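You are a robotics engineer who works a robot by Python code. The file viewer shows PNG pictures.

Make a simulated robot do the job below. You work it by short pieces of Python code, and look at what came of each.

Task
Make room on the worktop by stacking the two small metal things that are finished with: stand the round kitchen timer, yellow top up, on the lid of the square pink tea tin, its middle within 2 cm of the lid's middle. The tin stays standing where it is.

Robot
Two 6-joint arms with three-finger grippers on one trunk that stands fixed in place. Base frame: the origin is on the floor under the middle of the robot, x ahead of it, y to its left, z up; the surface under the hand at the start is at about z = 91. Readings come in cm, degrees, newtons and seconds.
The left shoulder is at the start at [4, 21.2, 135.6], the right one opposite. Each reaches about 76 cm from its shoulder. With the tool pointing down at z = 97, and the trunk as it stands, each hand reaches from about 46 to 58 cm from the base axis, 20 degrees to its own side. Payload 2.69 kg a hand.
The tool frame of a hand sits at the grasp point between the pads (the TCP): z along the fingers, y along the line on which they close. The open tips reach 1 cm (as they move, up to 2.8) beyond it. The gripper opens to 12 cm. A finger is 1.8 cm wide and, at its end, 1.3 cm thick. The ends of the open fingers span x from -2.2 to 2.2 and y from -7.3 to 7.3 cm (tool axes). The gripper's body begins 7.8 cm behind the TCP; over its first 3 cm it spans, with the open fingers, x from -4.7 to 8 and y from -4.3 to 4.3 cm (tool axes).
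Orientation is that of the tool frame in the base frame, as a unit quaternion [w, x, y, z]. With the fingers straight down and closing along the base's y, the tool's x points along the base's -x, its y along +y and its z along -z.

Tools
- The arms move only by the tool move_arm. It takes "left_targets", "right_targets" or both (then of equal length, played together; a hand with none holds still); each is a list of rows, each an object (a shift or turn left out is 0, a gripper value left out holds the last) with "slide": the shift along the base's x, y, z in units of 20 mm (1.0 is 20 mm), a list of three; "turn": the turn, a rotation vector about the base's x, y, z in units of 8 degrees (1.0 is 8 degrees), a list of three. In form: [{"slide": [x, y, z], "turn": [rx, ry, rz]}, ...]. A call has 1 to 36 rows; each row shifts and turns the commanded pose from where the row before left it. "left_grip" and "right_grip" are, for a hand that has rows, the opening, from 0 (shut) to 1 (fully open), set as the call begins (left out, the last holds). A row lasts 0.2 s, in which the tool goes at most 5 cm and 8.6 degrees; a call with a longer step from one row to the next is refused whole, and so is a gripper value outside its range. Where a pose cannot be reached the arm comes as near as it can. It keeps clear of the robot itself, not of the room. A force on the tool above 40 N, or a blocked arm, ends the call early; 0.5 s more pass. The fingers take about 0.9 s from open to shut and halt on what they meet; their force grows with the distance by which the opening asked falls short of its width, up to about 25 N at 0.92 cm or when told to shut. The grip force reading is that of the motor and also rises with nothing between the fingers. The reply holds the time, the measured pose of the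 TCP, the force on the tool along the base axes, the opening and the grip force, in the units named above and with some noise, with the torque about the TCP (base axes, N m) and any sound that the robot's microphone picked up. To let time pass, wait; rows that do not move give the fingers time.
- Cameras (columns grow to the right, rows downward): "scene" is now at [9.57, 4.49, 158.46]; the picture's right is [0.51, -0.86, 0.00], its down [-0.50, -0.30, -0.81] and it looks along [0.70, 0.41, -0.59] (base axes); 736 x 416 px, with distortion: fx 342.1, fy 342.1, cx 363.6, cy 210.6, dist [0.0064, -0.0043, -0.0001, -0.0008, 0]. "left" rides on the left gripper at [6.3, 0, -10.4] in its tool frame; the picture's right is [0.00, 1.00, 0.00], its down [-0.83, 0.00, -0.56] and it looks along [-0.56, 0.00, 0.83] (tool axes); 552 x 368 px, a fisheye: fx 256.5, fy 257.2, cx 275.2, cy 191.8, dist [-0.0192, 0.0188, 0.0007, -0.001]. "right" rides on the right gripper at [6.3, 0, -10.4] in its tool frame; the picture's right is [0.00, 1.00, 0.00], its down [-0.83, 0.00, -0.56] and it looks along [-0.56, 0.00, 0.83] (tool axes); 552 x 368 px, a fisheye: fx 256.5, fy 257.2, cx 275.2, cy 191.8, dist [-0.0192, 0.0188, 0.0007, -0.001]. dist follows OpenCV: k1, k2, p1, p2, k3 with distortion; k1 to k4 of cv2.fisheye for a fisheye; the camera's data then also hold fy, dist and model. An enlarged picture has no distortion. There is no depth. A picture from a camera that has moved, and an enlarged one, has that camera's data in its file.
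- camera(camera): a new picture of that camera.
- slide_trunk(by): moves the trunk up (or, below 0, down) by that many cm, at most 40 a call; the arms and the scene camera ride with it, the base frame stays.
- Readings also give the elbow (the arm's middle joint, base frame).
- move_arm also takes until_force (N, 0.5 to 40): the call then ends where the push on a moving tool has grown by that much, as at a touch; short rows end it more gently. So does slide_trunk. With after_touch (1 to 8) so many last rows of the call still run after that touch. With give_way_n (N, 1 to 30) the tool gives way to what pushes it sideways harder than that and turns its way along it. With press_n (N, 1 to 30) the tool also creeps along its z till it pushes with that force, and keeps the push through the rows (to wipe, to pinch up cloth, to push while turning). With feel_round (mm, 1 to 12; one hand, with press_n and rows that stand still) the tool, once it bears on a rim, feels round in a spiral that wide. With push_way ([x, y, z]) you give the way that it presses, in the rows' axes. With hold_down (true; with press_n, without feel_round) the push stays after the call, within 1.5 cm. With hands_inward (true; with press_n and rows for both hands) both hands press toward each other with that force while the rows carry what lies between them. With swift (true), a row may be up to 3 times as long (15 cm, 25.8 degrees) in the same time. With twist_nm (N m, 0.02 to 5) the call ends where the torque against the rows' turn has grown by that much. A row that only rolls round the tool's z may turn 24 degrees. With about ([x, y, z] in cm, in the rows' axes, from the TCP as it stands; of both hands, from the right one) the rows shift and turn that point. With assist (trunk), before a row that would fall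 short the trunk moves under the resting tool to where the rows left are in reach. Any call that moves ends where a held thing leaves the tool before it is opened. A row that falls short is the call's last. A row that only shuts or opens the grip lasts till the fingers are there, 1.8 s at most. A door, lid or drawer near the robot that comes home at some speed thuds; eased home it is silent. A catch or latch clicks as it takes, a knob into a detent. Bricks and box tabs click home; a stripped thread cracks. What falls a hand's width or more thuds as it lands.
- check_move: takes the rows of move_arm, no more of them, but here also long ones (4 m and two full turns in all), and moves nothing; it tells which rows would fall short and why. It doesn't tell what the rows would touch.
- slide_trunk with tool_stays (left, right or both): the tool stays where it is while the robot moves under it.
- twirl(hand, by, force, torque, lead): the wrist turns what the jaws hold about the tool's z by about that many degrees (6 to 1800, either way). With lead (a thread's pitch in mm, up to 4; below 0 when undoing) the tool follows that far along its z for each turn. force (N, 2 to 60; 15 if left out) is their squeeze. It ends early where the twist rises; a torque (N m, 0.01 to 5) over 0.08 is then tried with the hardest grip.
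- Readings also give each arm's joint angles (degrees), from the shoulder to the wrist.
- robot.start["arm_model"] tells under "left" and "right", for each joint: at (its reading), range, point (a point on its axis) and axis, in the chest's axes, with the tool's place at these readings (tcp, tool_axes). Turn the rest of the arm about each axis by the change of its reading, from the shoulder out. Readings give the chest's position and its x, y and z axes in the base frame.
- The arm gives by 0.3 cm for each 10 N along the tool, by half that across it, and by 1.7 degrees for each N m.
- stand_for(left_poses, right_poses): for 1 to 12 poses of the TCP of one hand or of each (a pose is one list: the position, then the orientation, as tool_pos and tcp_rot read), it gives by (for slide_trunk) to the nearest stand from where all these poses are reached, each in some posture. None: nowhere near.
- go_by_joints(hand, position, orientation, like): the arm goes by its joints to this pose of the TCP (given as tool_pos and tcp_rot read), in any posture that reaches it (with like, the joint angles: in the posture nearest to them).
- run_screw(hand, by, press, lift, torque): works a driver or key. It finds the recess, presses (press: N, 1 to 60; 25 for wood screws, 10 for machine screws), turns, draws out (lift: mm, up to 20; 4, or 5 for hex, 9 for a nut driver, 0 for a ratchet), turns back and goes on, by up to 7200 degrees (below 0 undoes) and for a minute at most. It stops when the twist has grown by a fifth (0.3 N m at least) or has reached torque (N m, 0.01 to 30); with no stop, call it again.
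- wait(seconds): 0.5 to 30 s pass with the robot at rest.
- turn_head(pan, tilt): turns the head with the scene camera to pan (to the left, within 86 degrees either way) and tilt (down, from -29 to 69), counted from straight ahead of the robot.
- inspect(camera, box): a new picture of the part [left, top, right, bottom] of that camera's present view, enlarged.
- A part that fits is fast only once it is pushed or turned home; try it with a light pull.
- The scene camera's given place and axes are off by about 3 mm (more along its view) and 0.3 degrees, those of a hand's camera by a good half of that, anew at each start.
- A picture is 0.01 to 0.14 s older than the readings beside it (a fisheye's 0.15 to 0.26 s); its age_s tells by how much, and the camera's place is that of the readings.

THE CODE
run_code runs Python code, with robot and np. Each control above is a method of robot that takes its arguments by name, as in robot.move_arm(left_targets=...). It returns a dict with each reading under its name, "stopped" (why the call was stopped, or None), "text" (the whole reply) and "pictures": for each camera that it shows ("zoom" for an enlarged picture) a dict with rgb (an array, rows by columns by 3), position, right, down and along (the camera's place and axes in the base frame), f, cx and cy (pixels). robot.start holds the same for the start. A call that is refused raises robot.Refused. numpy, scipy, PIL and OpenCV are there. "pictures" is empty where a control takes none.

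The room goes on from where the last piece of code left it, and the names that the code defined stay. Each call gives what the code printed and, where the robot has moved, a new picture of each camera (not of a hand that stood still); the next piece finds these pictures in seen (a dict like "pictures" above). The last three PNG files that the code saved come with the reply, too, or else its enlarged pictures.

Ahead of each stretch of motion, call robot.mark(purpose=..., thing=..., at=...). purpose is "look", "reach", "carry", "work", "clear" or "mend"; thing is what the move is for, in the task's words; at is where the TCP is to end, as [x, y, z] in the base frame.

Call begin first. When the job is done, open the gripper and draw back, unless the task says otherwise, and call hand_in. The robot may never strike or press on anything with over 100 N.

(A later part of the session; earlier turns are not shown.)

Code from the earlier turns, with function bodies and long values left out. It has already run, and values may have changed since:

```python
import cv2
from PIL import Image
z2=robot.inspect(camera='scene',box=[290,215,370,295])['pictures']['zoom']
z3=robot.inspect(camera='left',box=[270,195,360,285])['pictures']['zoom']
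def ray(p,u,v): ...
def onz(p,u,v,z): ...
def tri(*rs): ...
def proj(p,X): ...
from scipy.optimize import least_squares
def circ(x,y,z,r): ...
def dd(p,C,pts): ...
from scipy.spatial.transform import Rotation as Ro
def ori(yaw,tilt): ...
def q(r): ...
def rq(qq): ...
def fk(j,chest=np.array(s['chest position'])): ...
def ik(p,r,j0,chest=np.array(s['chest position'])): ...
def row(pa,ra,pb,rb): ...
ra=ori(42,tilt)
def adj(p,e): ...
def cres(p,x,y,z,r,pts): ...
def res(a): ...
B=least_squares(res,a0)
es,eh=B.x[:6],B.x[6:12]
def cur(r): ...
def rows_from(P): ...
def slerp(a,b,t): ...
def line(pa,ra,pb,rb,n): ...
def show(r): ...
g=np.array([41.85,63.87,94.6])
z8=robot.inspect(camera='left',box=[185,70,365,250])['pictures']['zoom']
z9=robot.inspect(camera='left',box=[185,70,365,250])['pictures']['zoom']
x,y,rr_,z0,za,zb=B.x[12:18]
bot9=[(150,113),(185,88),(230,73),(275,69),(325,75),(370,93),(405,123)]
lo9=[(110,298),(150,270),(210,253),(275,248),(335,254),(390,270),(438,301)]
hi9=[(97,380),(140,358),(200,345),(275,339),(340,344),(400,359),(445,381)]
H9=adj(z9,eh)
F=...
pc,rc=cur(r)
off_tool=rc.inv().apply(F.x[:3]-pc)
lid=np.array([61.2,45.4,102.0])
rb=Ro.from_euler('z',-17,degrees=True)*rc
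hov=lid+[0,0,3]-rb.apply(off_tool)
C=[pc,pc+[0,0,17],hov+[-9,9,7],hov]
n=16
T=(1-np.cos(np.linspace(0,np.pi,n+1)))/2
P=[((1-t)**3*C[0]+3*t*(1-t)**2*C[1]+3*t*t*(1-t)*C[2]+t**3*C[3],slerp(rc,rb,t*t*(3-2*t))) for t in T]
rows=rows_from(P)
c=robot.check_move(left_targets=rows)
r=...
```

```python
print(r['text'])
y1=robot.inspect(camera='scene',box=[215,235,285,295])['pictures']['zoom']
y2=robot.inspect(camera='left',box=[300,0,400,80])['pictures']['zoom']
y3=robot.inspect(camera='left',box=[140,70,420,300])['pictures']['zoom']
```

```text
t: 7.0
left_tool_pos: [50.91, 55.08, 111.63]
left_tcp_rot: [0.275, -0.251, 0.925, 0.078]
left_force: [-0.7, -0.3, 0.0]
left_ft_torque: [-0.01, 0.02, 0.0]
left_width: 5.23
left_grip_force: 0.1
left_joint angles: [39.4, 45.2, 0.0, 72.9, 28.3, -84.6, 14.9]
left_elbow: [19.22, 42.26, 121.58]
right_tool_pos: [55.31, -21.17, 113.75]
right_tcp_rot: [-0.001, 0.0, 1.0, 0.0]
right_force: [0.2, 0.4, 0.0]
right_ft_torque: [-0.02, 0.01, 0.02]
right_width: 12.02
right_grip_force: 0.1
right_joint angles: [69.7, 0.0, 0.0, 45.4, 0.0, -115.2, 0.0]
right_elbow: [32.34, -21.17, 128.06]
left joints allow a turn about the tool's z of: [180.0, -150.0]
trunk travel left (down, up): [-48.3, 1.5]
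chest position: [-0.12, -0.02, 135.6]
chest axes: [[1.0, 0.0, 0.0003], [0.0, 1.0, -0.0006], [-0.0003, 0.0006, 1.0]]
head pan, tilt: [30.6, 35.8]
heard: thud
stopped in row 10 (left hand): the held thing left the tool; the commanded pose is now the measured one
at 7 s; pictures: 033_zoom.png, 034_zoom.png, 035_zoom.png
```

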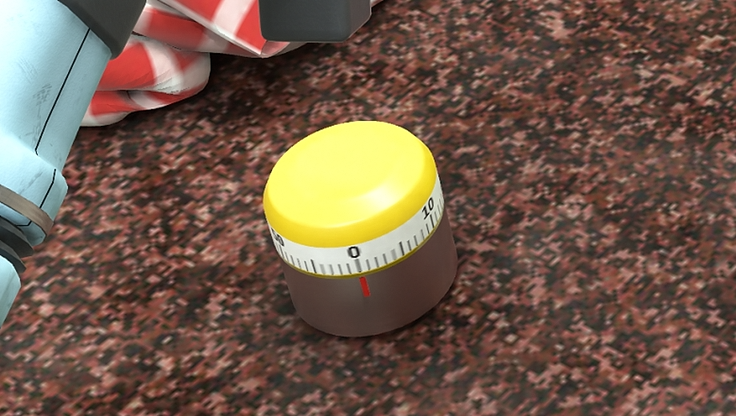

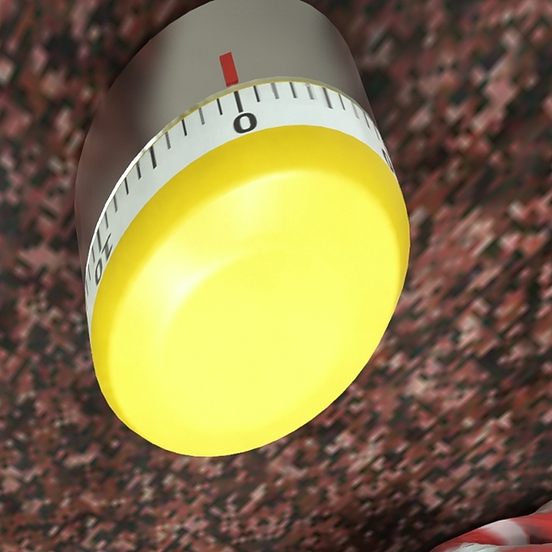

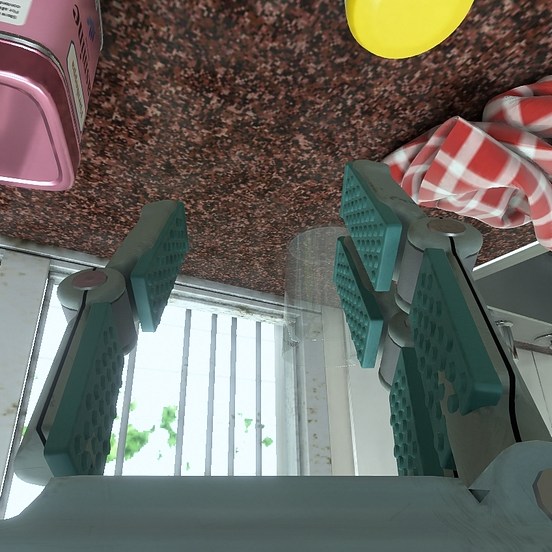

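```python
pc,rc=cur(r)
def intool(p,u,v,yy,pc,rc):
    o,d=ray(adj(p,eh),u,v);o=rc.inv().apply(o-pc);d=rc.inv().apply(d);return o+d*(yy-o[1])/d[1]
w=r['left_width']/2
for n_,yy,pts in (('near',w,[(345,165),(340,213),(383,291),(392,228)]),('far',w,[(338,238),(334,283),(364,367),(371,317)]),('thumb',-w,[(184,201),(188,248),(154,331),(145,276)])):
    print(n_,[intool(y3,*p,yy,pc,rc) for p in pts])
boty=[(305,322),(330,333),(360,337),(395,330),(425,313),(448,288)]
loy=[(282,261),(305,273),(335,277),(365,272),(400,256),(432,228)]
hiy=[(268,226),(290,241),(320,248),(355,244),(395,225),(425,197)]
lo2=[(92,257),(115,205),(155,145),(200,108),(240,89),(290,81),(335,90)]
hi2=[(92,325),(110,262),(150,200),(200,155),(250,132),(300,125),(350,138),(385,168)]
S,H=adj(y1,es),adj(y2,eh)
F2=least_squares(lambda a:cres(S,a[0],a[1],a[2],3.1,boty)+cres(S,a[0],a[1],a[2]+3.34,3.1,loy)+cres(S,a[0],a[1],a[2]+4.76,3.1,hiy)+cres(H,a[0],a[1],a[2]+3.34,3.1,lo2)+cres(H,a[0],a[1],a[2]+4.76,3.1,hi2),[49,64,91])
print(F2.x,np.abs(F2.fun).max())
F3=least_squares(lambda a:cres(H,a[0],a[1],a[2]+3.34,3.1,lo2)+cres(H,a[0],a[1],a[2]+4.76,3.1,hi2),F2.x);print(F3.x,np.abs(F3.fun).max())
print('cloth',onz(S,200,100,91),onz(S,130,122,91),onz(S,240,58,91))
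```

```text
near [array([2.22, 2.62, 3.24]), array([0.57, 2.62, 3.21]), array([ 1.22,  2.62, -2.64]), array([ 2.65,  2.62, -2.46])]
far [array([-0.32,  2.62,  3.09]), array([-2.12,  2.62,  2.92]), array([-1.4 ,  2.62, -2.29]), array([ 0.13,  2.62, -2.13])]
thumb [array([ 1.25, -2.62,  2.6 ]), array([-0.34, -2.62,  2.36]), array([ 0.02, -2.62, -2.54]), array([ 1.49, -2.62, -2.44])]
[49.02 62.4  90.74] 4.03534817698797
[49.12 62.53 90.41] 3.9118357303197193
cloth [52.35 75.73 91.  ] [49.96 77.17 91.  ] [55.05 76.33 91.  ]
at 7 s; pictures: none, as the robot has not moved
```

```python
ra=ori(33,48);g=np.array([49.1,62.5,94.5]);pre=g-9*ra.apply([0,0,1])
pc,rc=cur(r)
rows=line(pc,rc,pre,ra,8)
W=[(pre,ra),(g,ra),(g+[0,0,15],ra),(np.array([61.2,45.4,109]),ra),(np.array([61.2,45.4,105.5]),ra)]
c=robot.check_move(left_targets=rows+rows_from(W));print(pre,c['text'])
if 'short' not in c['text']:
    robot.mark(purpose='mend',thing='round kitchen timer',at=pre.tolist())
    r=robot.move_arm(left_targets=rows,left_grip=0.75);show(r)
    y4=robot.inspect(camera='left',box=[205,45,345,185])['pictures']['zoom']
    im=y4['rgb'].copy()
    for z in (0,3.34,4.76):
        cv2.polylines(im,[proj(adj(y4,eh),circ(F2.x[0],F2.x[1],F2.x[2]+z,3.1)).round().astype(np.int32)],True,(0,255,0),1)
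    Image.fromarray(im).save('o1.png')
```

```text
[ 43.49  58.86 100.52] every row is in reach
{'stopped': None, 't': 8.9, 'left_tool_pos': [43.59, 58.8, 100.59], 'left_tcp_rot': [0.393, -0.256, 0.876, 0.113], 'left_force': [0.3, 0.0, 0.5], 'left_ft_torque': [0.02, 0.01, 0.01], 'left_width': 8.98, 'left_grip_force': 0.1, 'left_joint angles': [-1.3, 55.5, 0.0, 83.0, 26.8, -43.6, 40.6]}
at 9 s; pictures: scene, left, o1.png
```

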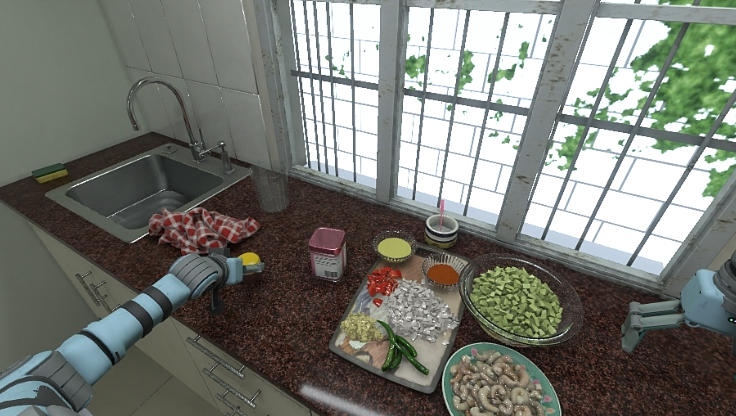

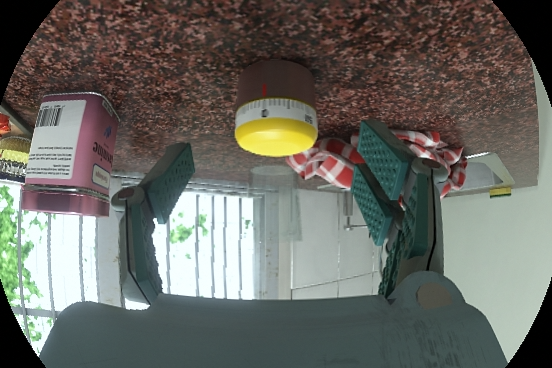

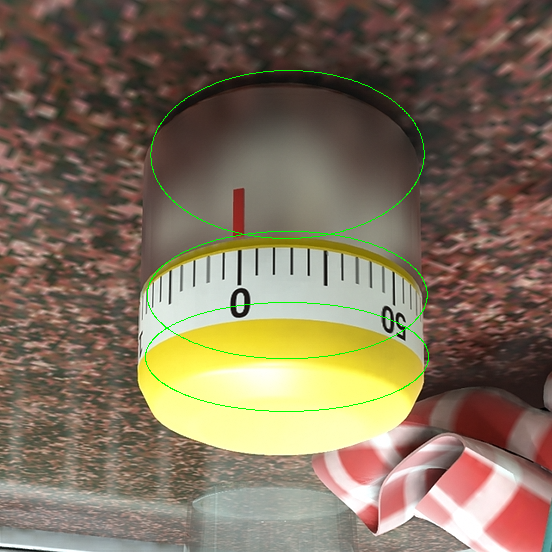

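```python
bot4=[(165,130),(195,105),(240,88),(283,84),(330,89),(370,104),(402,130)]
lo4=[(150,291),(180,269),(225,253),(283,248),(335,252),(385,269),(414,291)]
hi4=[(143,357),(175,336),(225,323),(283,319),(335,323),(385,336),(418,354)]
H4=adj(y4,eh)
def f(a):
    x,y,z0,za,zb,rr=a
    pp=proj(H4,circ(x,y,zb,rr));p2=proj(H,circ(x,y,zb,rr))
    return cres(H4,x,y,z0,rr,bot4)+cres(H4,x,y,za,rr,lo4)+cres(H4,x,y,zb,rr,hi4)+cres(H,x,y,za,rr,lo2)+cres(H,x,y,zb,rr,hi2)+[pp[:,0].min()-138,pp[:,0].max()-425]
F4=least_squares(f,[49,62.4,91,94.3,95.7,3.1]);print(F4.x,np.abs(F4.fun).max())
print(tri(ray(H,225,53),ray(H4,239,188)),tri(ray(H,245,122),ray(H4,240,303)))
y5=robot.inspect(camera='left',box=[15,110,120,225])['pictures']['zoom']
im=y5['rgb'].copy()
sq=lambda z,h=3.75:np.array([lid[0],lid[1],z])+Ro.from_euler('z',21.5,degrees=True).apply([[h,h,0],[h,-h,0],[-h,-h,0],[-h,h,0]])
cv2.polylines(im,[proj(adj(y5,eh),sq(102)).round().astype(np.int32)],True,(0,255,0),1)
Image.fromarray(im).save('o1.png')
im=z2['rgb'].copy()
cv2.polylines(im,[proj(adj(z2,es),sq(102)).round().astype(np.int32)],True,(0,255,0),1)
Image.fromarray(im).save('o2.png')
```

```text
[48.89 62.17 91.21 94.54 95.91  3.06] 4.547546103496736
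(array([46.82, 59.87, 93.28]), [np.float64(0.01682615196168569), np.float64(0.01682615196169097)]) (array([46.8 , 59.91, 95.57]), [np.float64(0.01406835369959472), np.float64(0.014068353699569668)])
at 9 s; pictures: o1.png, o2.png
```

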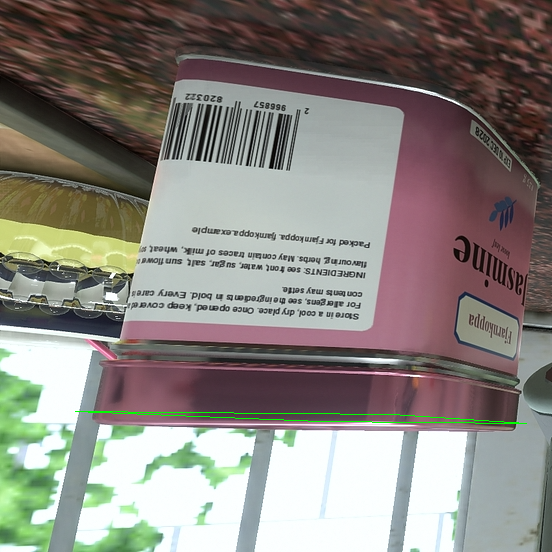

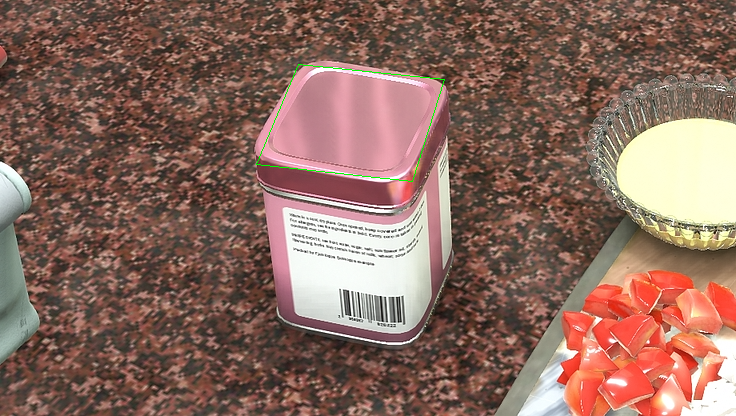

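```python
g=np.array([49.05,62.35,94.6])
pc,rc=cur(r)
robot.mark(purpose='mend',thing='round kitchen timer',at=g.tolist())
r=robot.move_arm(left_targets=line(pc,rc,g,ra,6));show(r)
if r['stopped'] is None and np.linalg.norm(r['left_force'])<4:
    r=robot.move_arm(left_targets=[{'slide':[0,0,0]}],left_grip=0.0);show(r)
y6=robot.inspect(camera='left',box=[175,70,375,270])['pictures']['zoom']
```

```text
{'stopped': None, 't': 10.6, 'left_tool_pos': [49.11, 62.34, 94.45], 'left_tcp_rot': [0.389, -0.261, 0.876, 0.117], 'left_force': [0.4, 0.0, 0.1], 'left_ft_torque': [-0.01, -0.02, -0.02], 'left_width': 8.98, 'left_grip_force': 0.0, 'left_joint angles': [27.9, 40.2, 0.0, 38.3, 32.8, -28.3, 4.0]}
{'stopped': None, 't': 11.7, 'left_tool_pos': [49.09, 62.36, 94.45], 'left_tcp_rot': [0.388, -0.261, 0.876, 0.118], 'left_force': [-0.8, -0.7, 0.4], 'left_ft_torque': [0.02, -0.01, 0.0], 'left_width': 6.13, 'left_grip_force': 24.6, 'left_joint angles': [27.9, 40.2, 0.0, 38.3, 32.6, -28.2, 4.0]}
at 12 s; pictures: scene, left, 043_zoom.png
```

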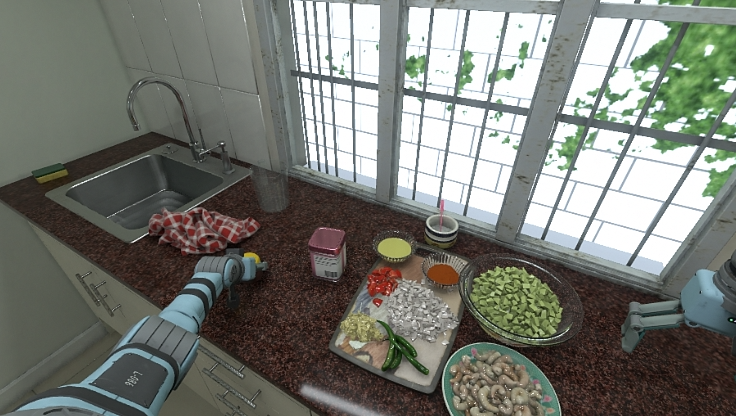

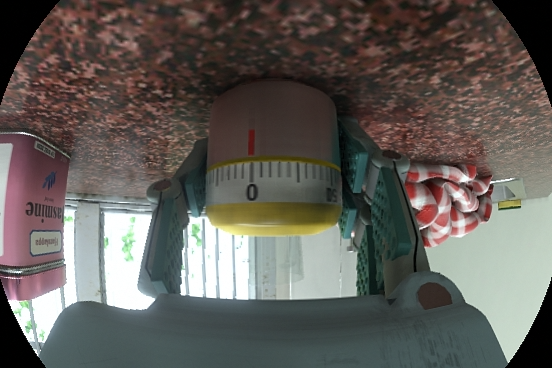

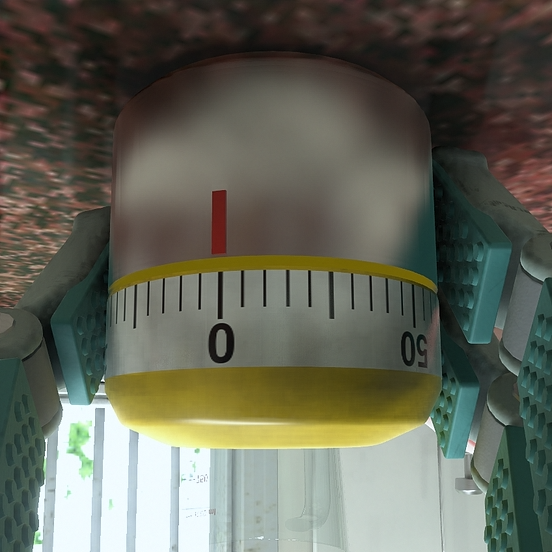

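```python
pg,rg=cur(r)
robot.mark(purpose='carry',thing='round kitchen timer',at=(pg+[0,0,3]).tolist())
r=robot.move_arm(left_targets=line(pg,rg,pg+[0,0,3],rg,5));show(r)
y7=robot.inspect(camera='left',box=[175,70,375,270])['pictures']['zoom']
def shift(a,b):
    A=cv2.cvtColor(a['rgb'],cv2.COLOR_RGB2GRAY);Bq=cv2.cvtColor(b['rgb'],cv2.COLOR_RGB2GRAY);o=[]
    for (x0,y0,x1,y1) in ((170,260,280,375),(370,290,435,375)):
        m=cv2.matchTemplate(Bq,A[y0:y1,x0:x1],cv2.TM_CCOEFF_NORMED);_,v,_,l=cv2.minMaxLoc(m);o.append((l[0]-x0,l[1]-y0,round(v,2)))
    return o
print(shift(y6,y7))
```

```text
{'stopped': None, 't': 13.2, 'left_tool_pos': [49.0, 62.4, 97.55], 'left_tcp_rot': [0.387, -0.261, 0.877, 0.118], 'left_force': [0.1, -0.3, -2.3], 'left_ft_torque': [0.01, 0.0, -0.04], 'left_width': 6.13, 'left_grip_force': 25.0, 'left_joint angles': [23.6, 43.5, 0.0, 50.5, 30.0, -36.3, 12.3]}
[(0, 0, 0.98), (0, 0, 0.98)]
at 13 s; pictures: scene, left, 046_zoom.png
```

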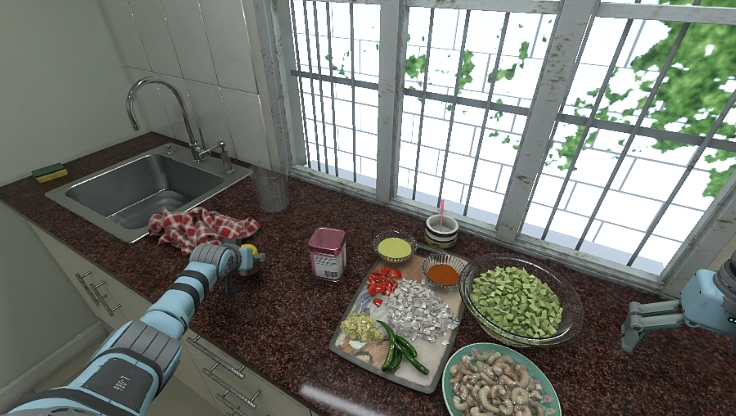

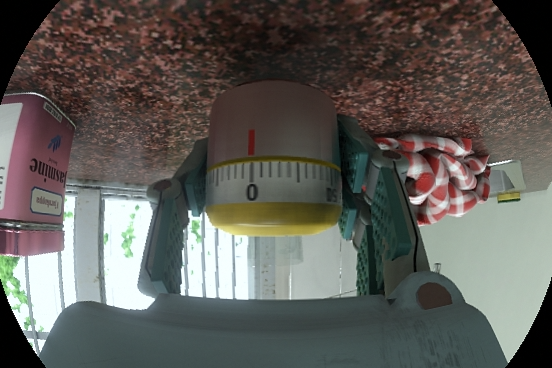

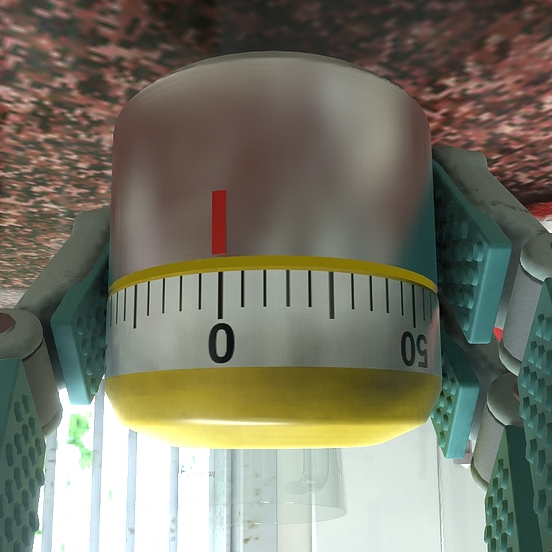

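```python
bot7=[(150,83),(190,64),(230,55),(275,52),(320,55),(360,66),(398,86)]
lo7=[(115,293),(150,280),(210,272),(275,269),(335,272),(390,280),(430,291)]
hi7=[(112,375),(150,371),(210,368),(275,367),(335,368),(390,370),(435,375)]
H7=adj(y6,eh)
def f(a):
    pp=proj(H7,circ(a[0],a[1],a[4],3.1))
    return cres(H7,a[0],a[1],a[2],3.0,bot7)+cres(H7,a[0],a[1],a[3],3.1,lo7)+cres(H7,a[0],a[1],a[4],3.1,hi7)+[3*(pp[:,0].min()-105),3*(pp[:,0].max()-442)]
F5=least_squares(f,[49,62.2,91.1,94.5,95.9]);print(F5.x,np.abs(F5.fun).max())
off_tool=rg.inv().apply(F5.x[:3]-pg);print(off_tool)
print(onz(adj(z3,eh),246,365,102.25),onz(adj(z2,es),353,120,102.25))
lid=np.array([61.0,45.3,102.3])
pc,rc=cur(r)
rb=Ro.from_euler('z',-5,degrees=True)*rg
hov=lid+[0,0,2]-rb.apply(off_tool);print(hov)
C=[pc,pc+[0,0,13],hov+[-7,9,4],hov]
n=16;T=(1-np.cos(np.linspace(0,np.pi,n+1)))/2
P=[((1-t)**3*C[0]+3*t*(1-t)**2*C[1]+3*t*t*(1-t)*C[2]+t**3*C[3],slerp(rc,rb,t*t*(3-2*t))) for t in T]
print([(round(float(p[2]),1),round(float(np.linalg.norm(p[:2]-lid[:2])),1)) for p,_ in P])
clear=all(p[2]>107.3 for p,_ in P if np.linalg.norm(p[:2]-lid[:2])<13)
rows=rows_from(P)
c=robot.check_move(left_targets=rows);print(c['text'],clear)
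if clear and 'short' not in c['text'] and np.linalg.norm(F5.x[:3]-[49,62.2,91.1])<0.8:
    robot.mark(purpose='carry',thing='round kitchen timer',at=hov.tolist())
    r=robot.move_arm(left_targets=rows);show(r)
    y8=robot.inspect(camera='left',box=[175,70,375,270])['pictures']['zoom'];print(shift(y6,y8))
    y9=robot.inspect(camera='left',box=[175,0,375,180])['pictures']['zoom']
    y10=robot.inspect(camera='scene',box=[285,195,375,290])['pictures']['zoom']
```

```text
[48.92 62.19 90.95 94.41 95.81] 1.929404702168961
[ 2.75 -0.06  2.17]
[ 60.89  45.35 102.25] [ 61.    45.23 102.25]
[ 61.18  45.45 107.8 ]
[(97.5, 20.9), (97.9, 20.9), (99.0, 20.8), (100.6, 20.7), (102.5, 20.3), (104.5, 19.6), (106.4, 18.4), (108.0, 16.8), (109.0, 14.7), (109.7, 12.3), (109.8, 9.8), (109.6, 7.2), (109.2, 4.9), (108.7, 2.9), (108.2, 1.3), (107.9, 0.4), (107.8, 0.2)]
every row is in reach True
{'stopped': None, 't': 17.3, 'left_tool_pos': [61.25, 45.45, 107.89], 'left_tcp_rot': [0.393, -0.225, 0.886, 0.099], 'left_force': [0.2, 0.7, -1.7], 'left_ft_torque': [-0.01, 0.01, 0.0], 'left_width': 6.13, 'left_grip_force': 24.2, 'left_joint angles': [41.2, 23.4, 0.0, 66.7, 3.0, -63.9, 19.9]}
[(1, 0, 0.92), (0, 0, 0.92)]
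at 17 s; pictures: scene, left, 050_zoom.png, 051_zoom.png, 052_zoom.png
```

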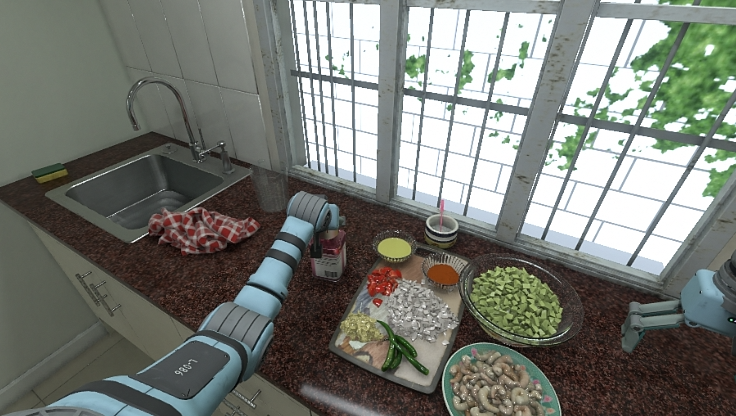

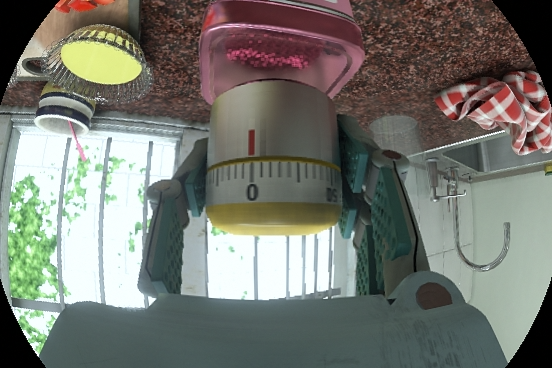

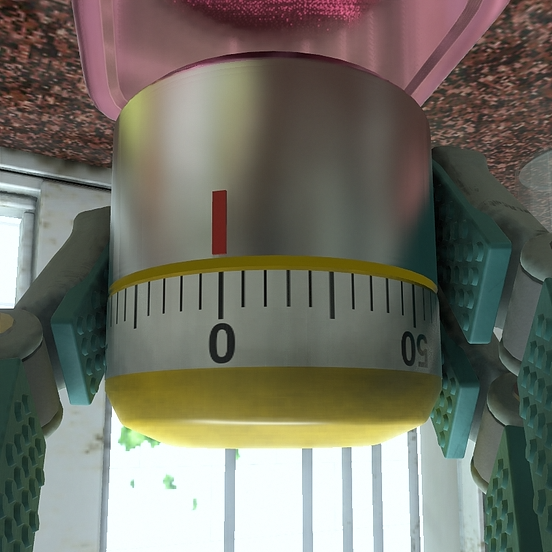

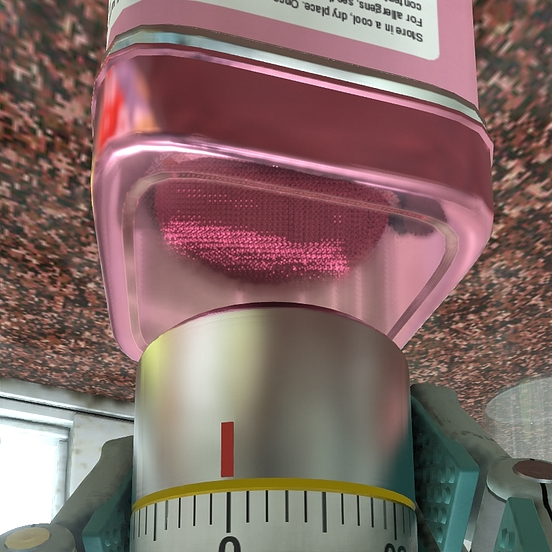

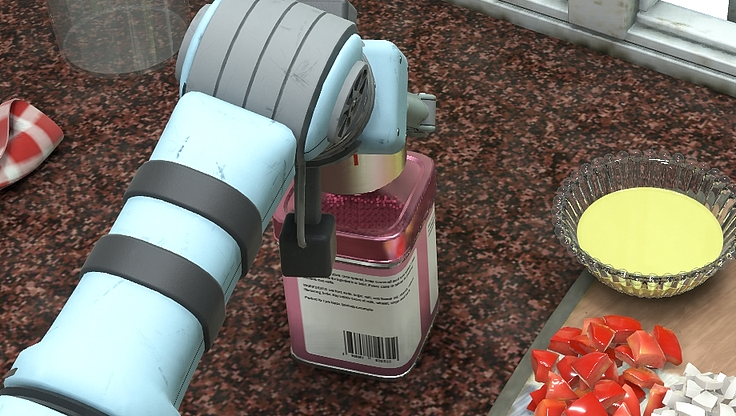

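```python
Hh=adj(y9,eh)
pc,rc=cur(r)
for z in (102.0,102.2,102.4):
    ne=np.array([onz(Hh,*p,z)[:2] for p in [(200,176),(370,193)]]);le=np.array([onz(Hh,*p,z)[:2] for p in [(128,230),(137,330)]]);ri=np.array([onz(Hh,*p,z)[:2] for p in [(443,258),(398,340)]])
    v=ne[1]-ne[0];v/=np.linalg.norm(v);u=np.array([v[1],-v[0]])
    wd=(ri@v).mean()-(le@v).mean();cen=v*((ri@v).mean()+(le@v).mean())/2+u*((ne@u).mean()+wd/2)
    print(z,np.degrees(np.arctan2(u[1],u[0])),wd,cen,le@v,ri@v)
print('foot',pc+rc.apply(off_tool),'up',(rc*rg.inv()).apply([0,0,1])*57.3)
```

```text
102.0 21.59816760314733 7.079110841606656 [61.64 45.62] [16.36 16.02] [23.19 23.35]
102.2 21.598167603147424 6.905717074595632 [61.38 45.48] [16.41 16.07] [23.07 23.23]
102.4 21.598167603147363 6.732323307584615 [61.11 45.34] [16.46 16.13] [22.95 23.1 ]
foot [ 61.07  45.28 104.39] up [-0.13  0.3  57.3 ]
at 17 s; pictures: none, as the robot has not moved
```

```python
lid=np.array([61.2,45.4,102.3])
tgt=lid-rb.apply(off_tool)
mid=tgt+[0,0,0.6]
rows=rows_from([(pc+(mid-pc)*t,slerp(rc,rb,t)) for t in np.linspace(0,1,5)])+[{'slide':[0,0,-0.06]}]*11
robot.mark(purpose='carry',thing='round kitchen timer',at=tgt.tolist())
r=robot.move_arm(left_targets=rows,until_force=3);print(r['text'])
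y11=robot.inspect(camera='left',box=[175,70,375,270])['pictures']['zoom'];print(shift(y6,y11))
y12=robot.inspect(camera='left',box=[175,10,375,190])['pictures']['zoom']
y13=robot.inspect(camera='scene',box=[285,195,375,290])['pictures']['zoom']
```

```text
t: 19.8
left_tool_pos: [61.3, 45.64, 105.95]
left_tcp_rot: [0.392, -0.222, 0.887, 0.102]
left_force: [0.0, -0.3, -0.4]
left_ft_torque: [-0.02, 0.0, 0.0]
left_width: 6.13
left_grip_force: 25.0
left_joint angles: [40.9, 22.8, 0.0, 62.8, 2.2, -59.8, 19.8]
left_elbow: [23.86, 32.52, 117.19]
right_tool_pos: [55.4, -21.2, 113.69]
right_tcp_rot: [-0.001, 0.0, 1.0, 0.0]
right_force: [0.9, 0.8, 0.1]
right_ft_torque: [0.03, 0.0, -0.03]
right_width: 12.02
right_grip_force: 0.0
right_joint angles: [69.7, 0.0, 0.0, 45.4, 0.0, -115.2, 0.0]
right_elbow: [32.44, -21.36, 127.8]
left joints allow a turn about the tool's z of: [190.0, -150.0]
trunk travel left (down, up): [-48.3, 1.5]
chest position: [0.1, 0.16, 135.54]
chest axes: [[1.0, 0.0, -0.0006], [0.0, 1.0, -0.0003], [0.0006, 0.0003, 1.0]]
head pan, tilt: [30.6, 35.8]
stopped in row 10 (left hand): the force on the tool changed by as much as was asked; the commanded pose now lies on the row's line, as far along as the tool got
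[(1, 0, 0.94), (0, 0, 0.92)]
at 20 s; pictures: scene, left, 055_zoom.png, 056_zoom.png, 057_zoom.png
```

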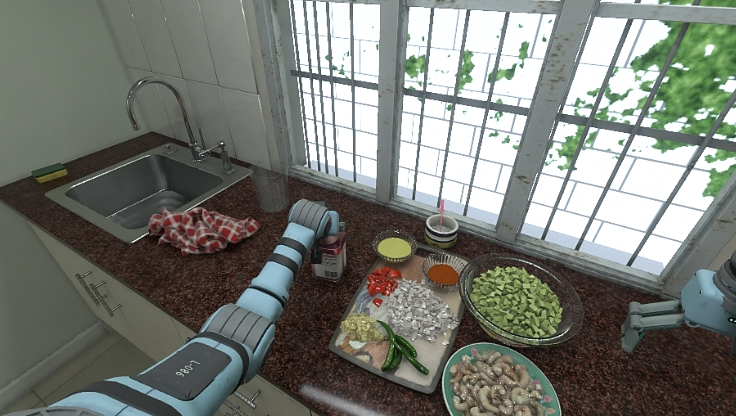

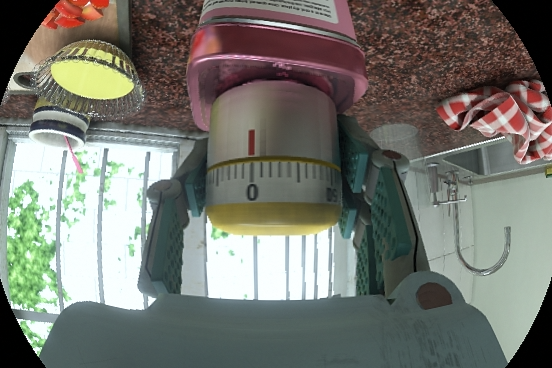

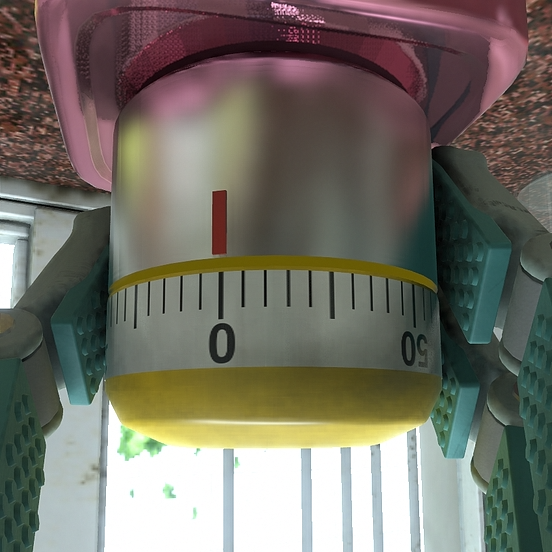

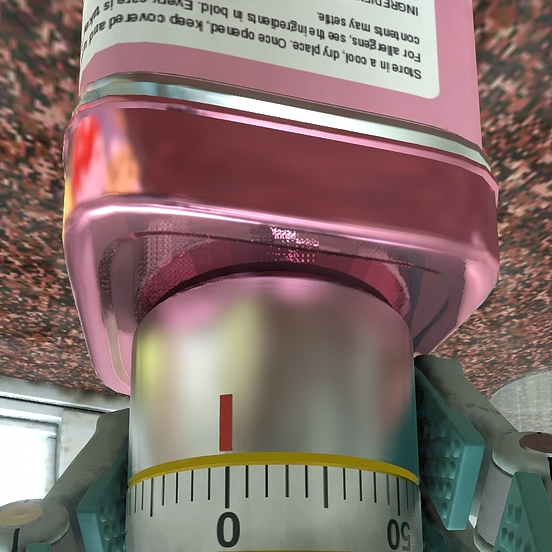

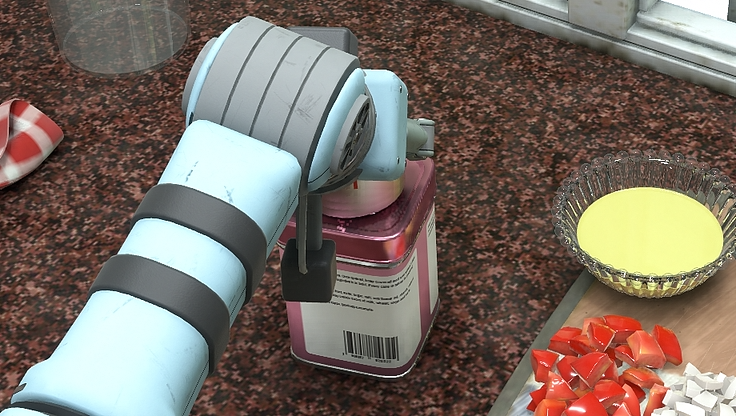

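```python
pc,rc=cur(r)
out=pc-14*rc.apply([0,0,1])
robot.mark(purpose='clear',thing='round kitchen timer',at=out.tolist())
rows=line(pc,rc,out,rc,8)
print(robot.check_move(left_targets=rows)['text'])
r=robot.move_arm(left_targets=[{'slide':[0,0,0]}],left_grip=0.8);show(r)
if r['left_width']>9:
    r=robot.move_arm(left_targets=rows);print(r['text'])
y14=robot.inspect(camera='left',box=[205,5,345,165])['pictures']['zoom']
y15=robot.inspect(camera='scene',box=[285,195,375,290])['pictures']['zoom']
```

```text
every row is in reach
{'stopped': None, 't': 20.6, 'left_tool_pos': [61.24, 45.6, 105.84], 'left_tcp_rot': [0.392, -0.222, 0.887, 0.102], 'left_force': [0.3, -0.7, 0.8], 'left_ft_torque': [-0.02, -0.02, -0.01], 'left_width': 9.61, 'left_grip_force': 0.1, 'left_joint angles': [40.8, 22.8, 0.0, 62.8, 2.2, -59.8, 19.9]}
t: 22.6
left_tool_pos: [52.27, 40.71, 115.49]
left_tcp_rot: [0.393, -0.222, 0.886, 0.102]
left_force: [0.1, -0.3, 0.1]
left_ft_torque: [0.02, 0.01, 0.04]
left_width: 9.61
left_grip_force: 0.0
left_joint angles: [30.7, 27.5, 0.0, 107.4, 5.9, -94.8, 26.4]
left_elbow: [19.66, 34.83, 114.94]
right_tool_pos: [55.35, -21.22, 113.72]
right_tcp_rot: [-0.001, 0.0, 1.0, 0.0]
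right_force: [0.2, 0.5, 0.1]
right_ft_torque: [0.0, -0.01, -0.01]
right_width: 12.02
right_grip_force: 0.1
right_joint angles: [69.7, 0.0, 0.0, 45.4, 0.0, -115.2, 0.0]
right_elbow: [32.43, -21.26, 128.1]
left joints allow a turn about the tool's z of: [190.0, -140.0]
trunk travel left (down, up): [-48.3, 1.5]
chest position: [0.04, 0.14, 135.54]
chest axes: [[1.0, 0.0, -0.0001], [0.0, 1.0, -0.0001], [0.0001, 0.0001, 1.0]]
head pan, tilt: [30.6, 35.8]
at 23 s; pictures: scene, left, 062_zoom.png, 063_zoom.png
```

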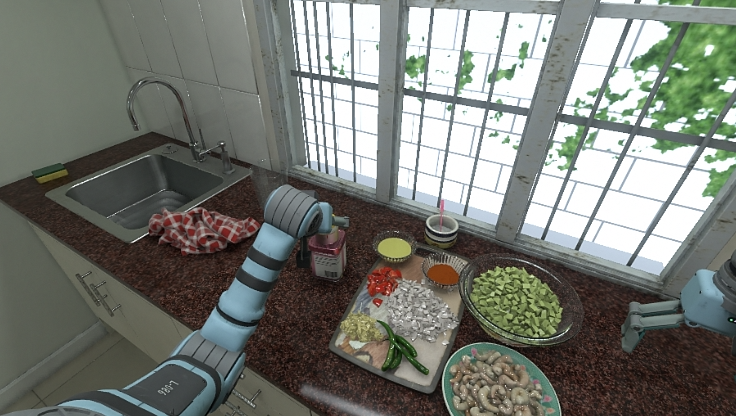

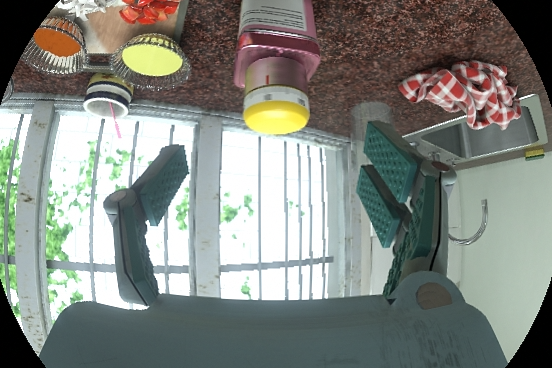

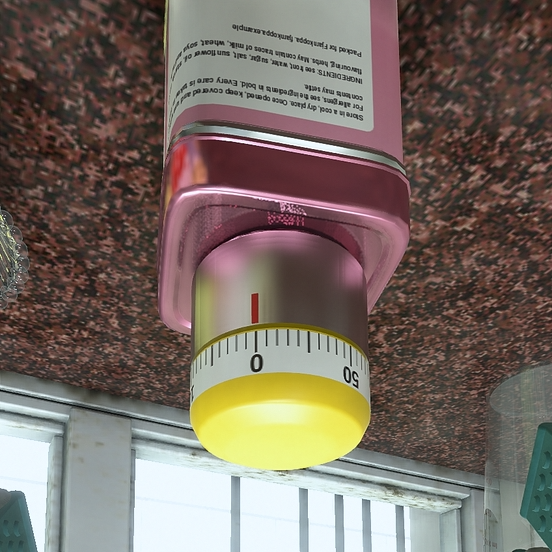

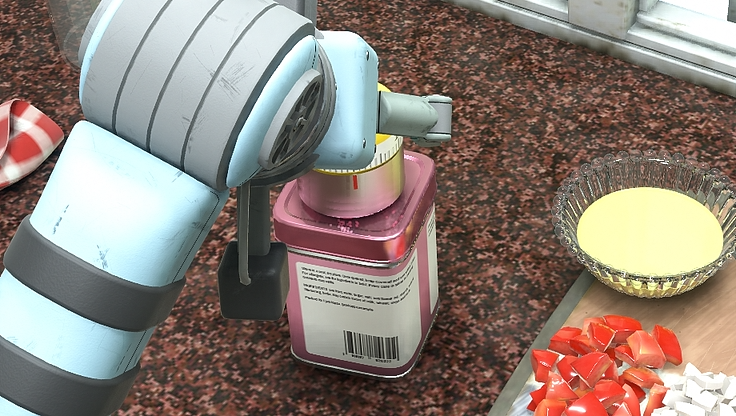

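```python
S=adj(y15,es)
Ff=least_squares(lambda a:cres(S,a[0],a[1],102.3,3.05,[(303,200),(320,213),(350,218),(378,212),(398,196)]),[61,45.4])
L=onz(adj(z2,es),353,120,102.3);print(Ff.x,L,np.linalg.norm(Ff.x-L[:2]))
print('barcode corner now/before',onz(S,343,329,94.3),onz(adj(z2,es),340,289,94.3))
```

```text
[61.28 45.7 ] [ 60.95  45.2  102.3 ] 0.599608080323197
barcode corner now/before [57.65 44.33 94.3 ] [57.57 44.2  94.3 ]
at 23 s; pictures: none, as the robot has not moved
```

Request:
hand_in()

```text
Handed in.
```

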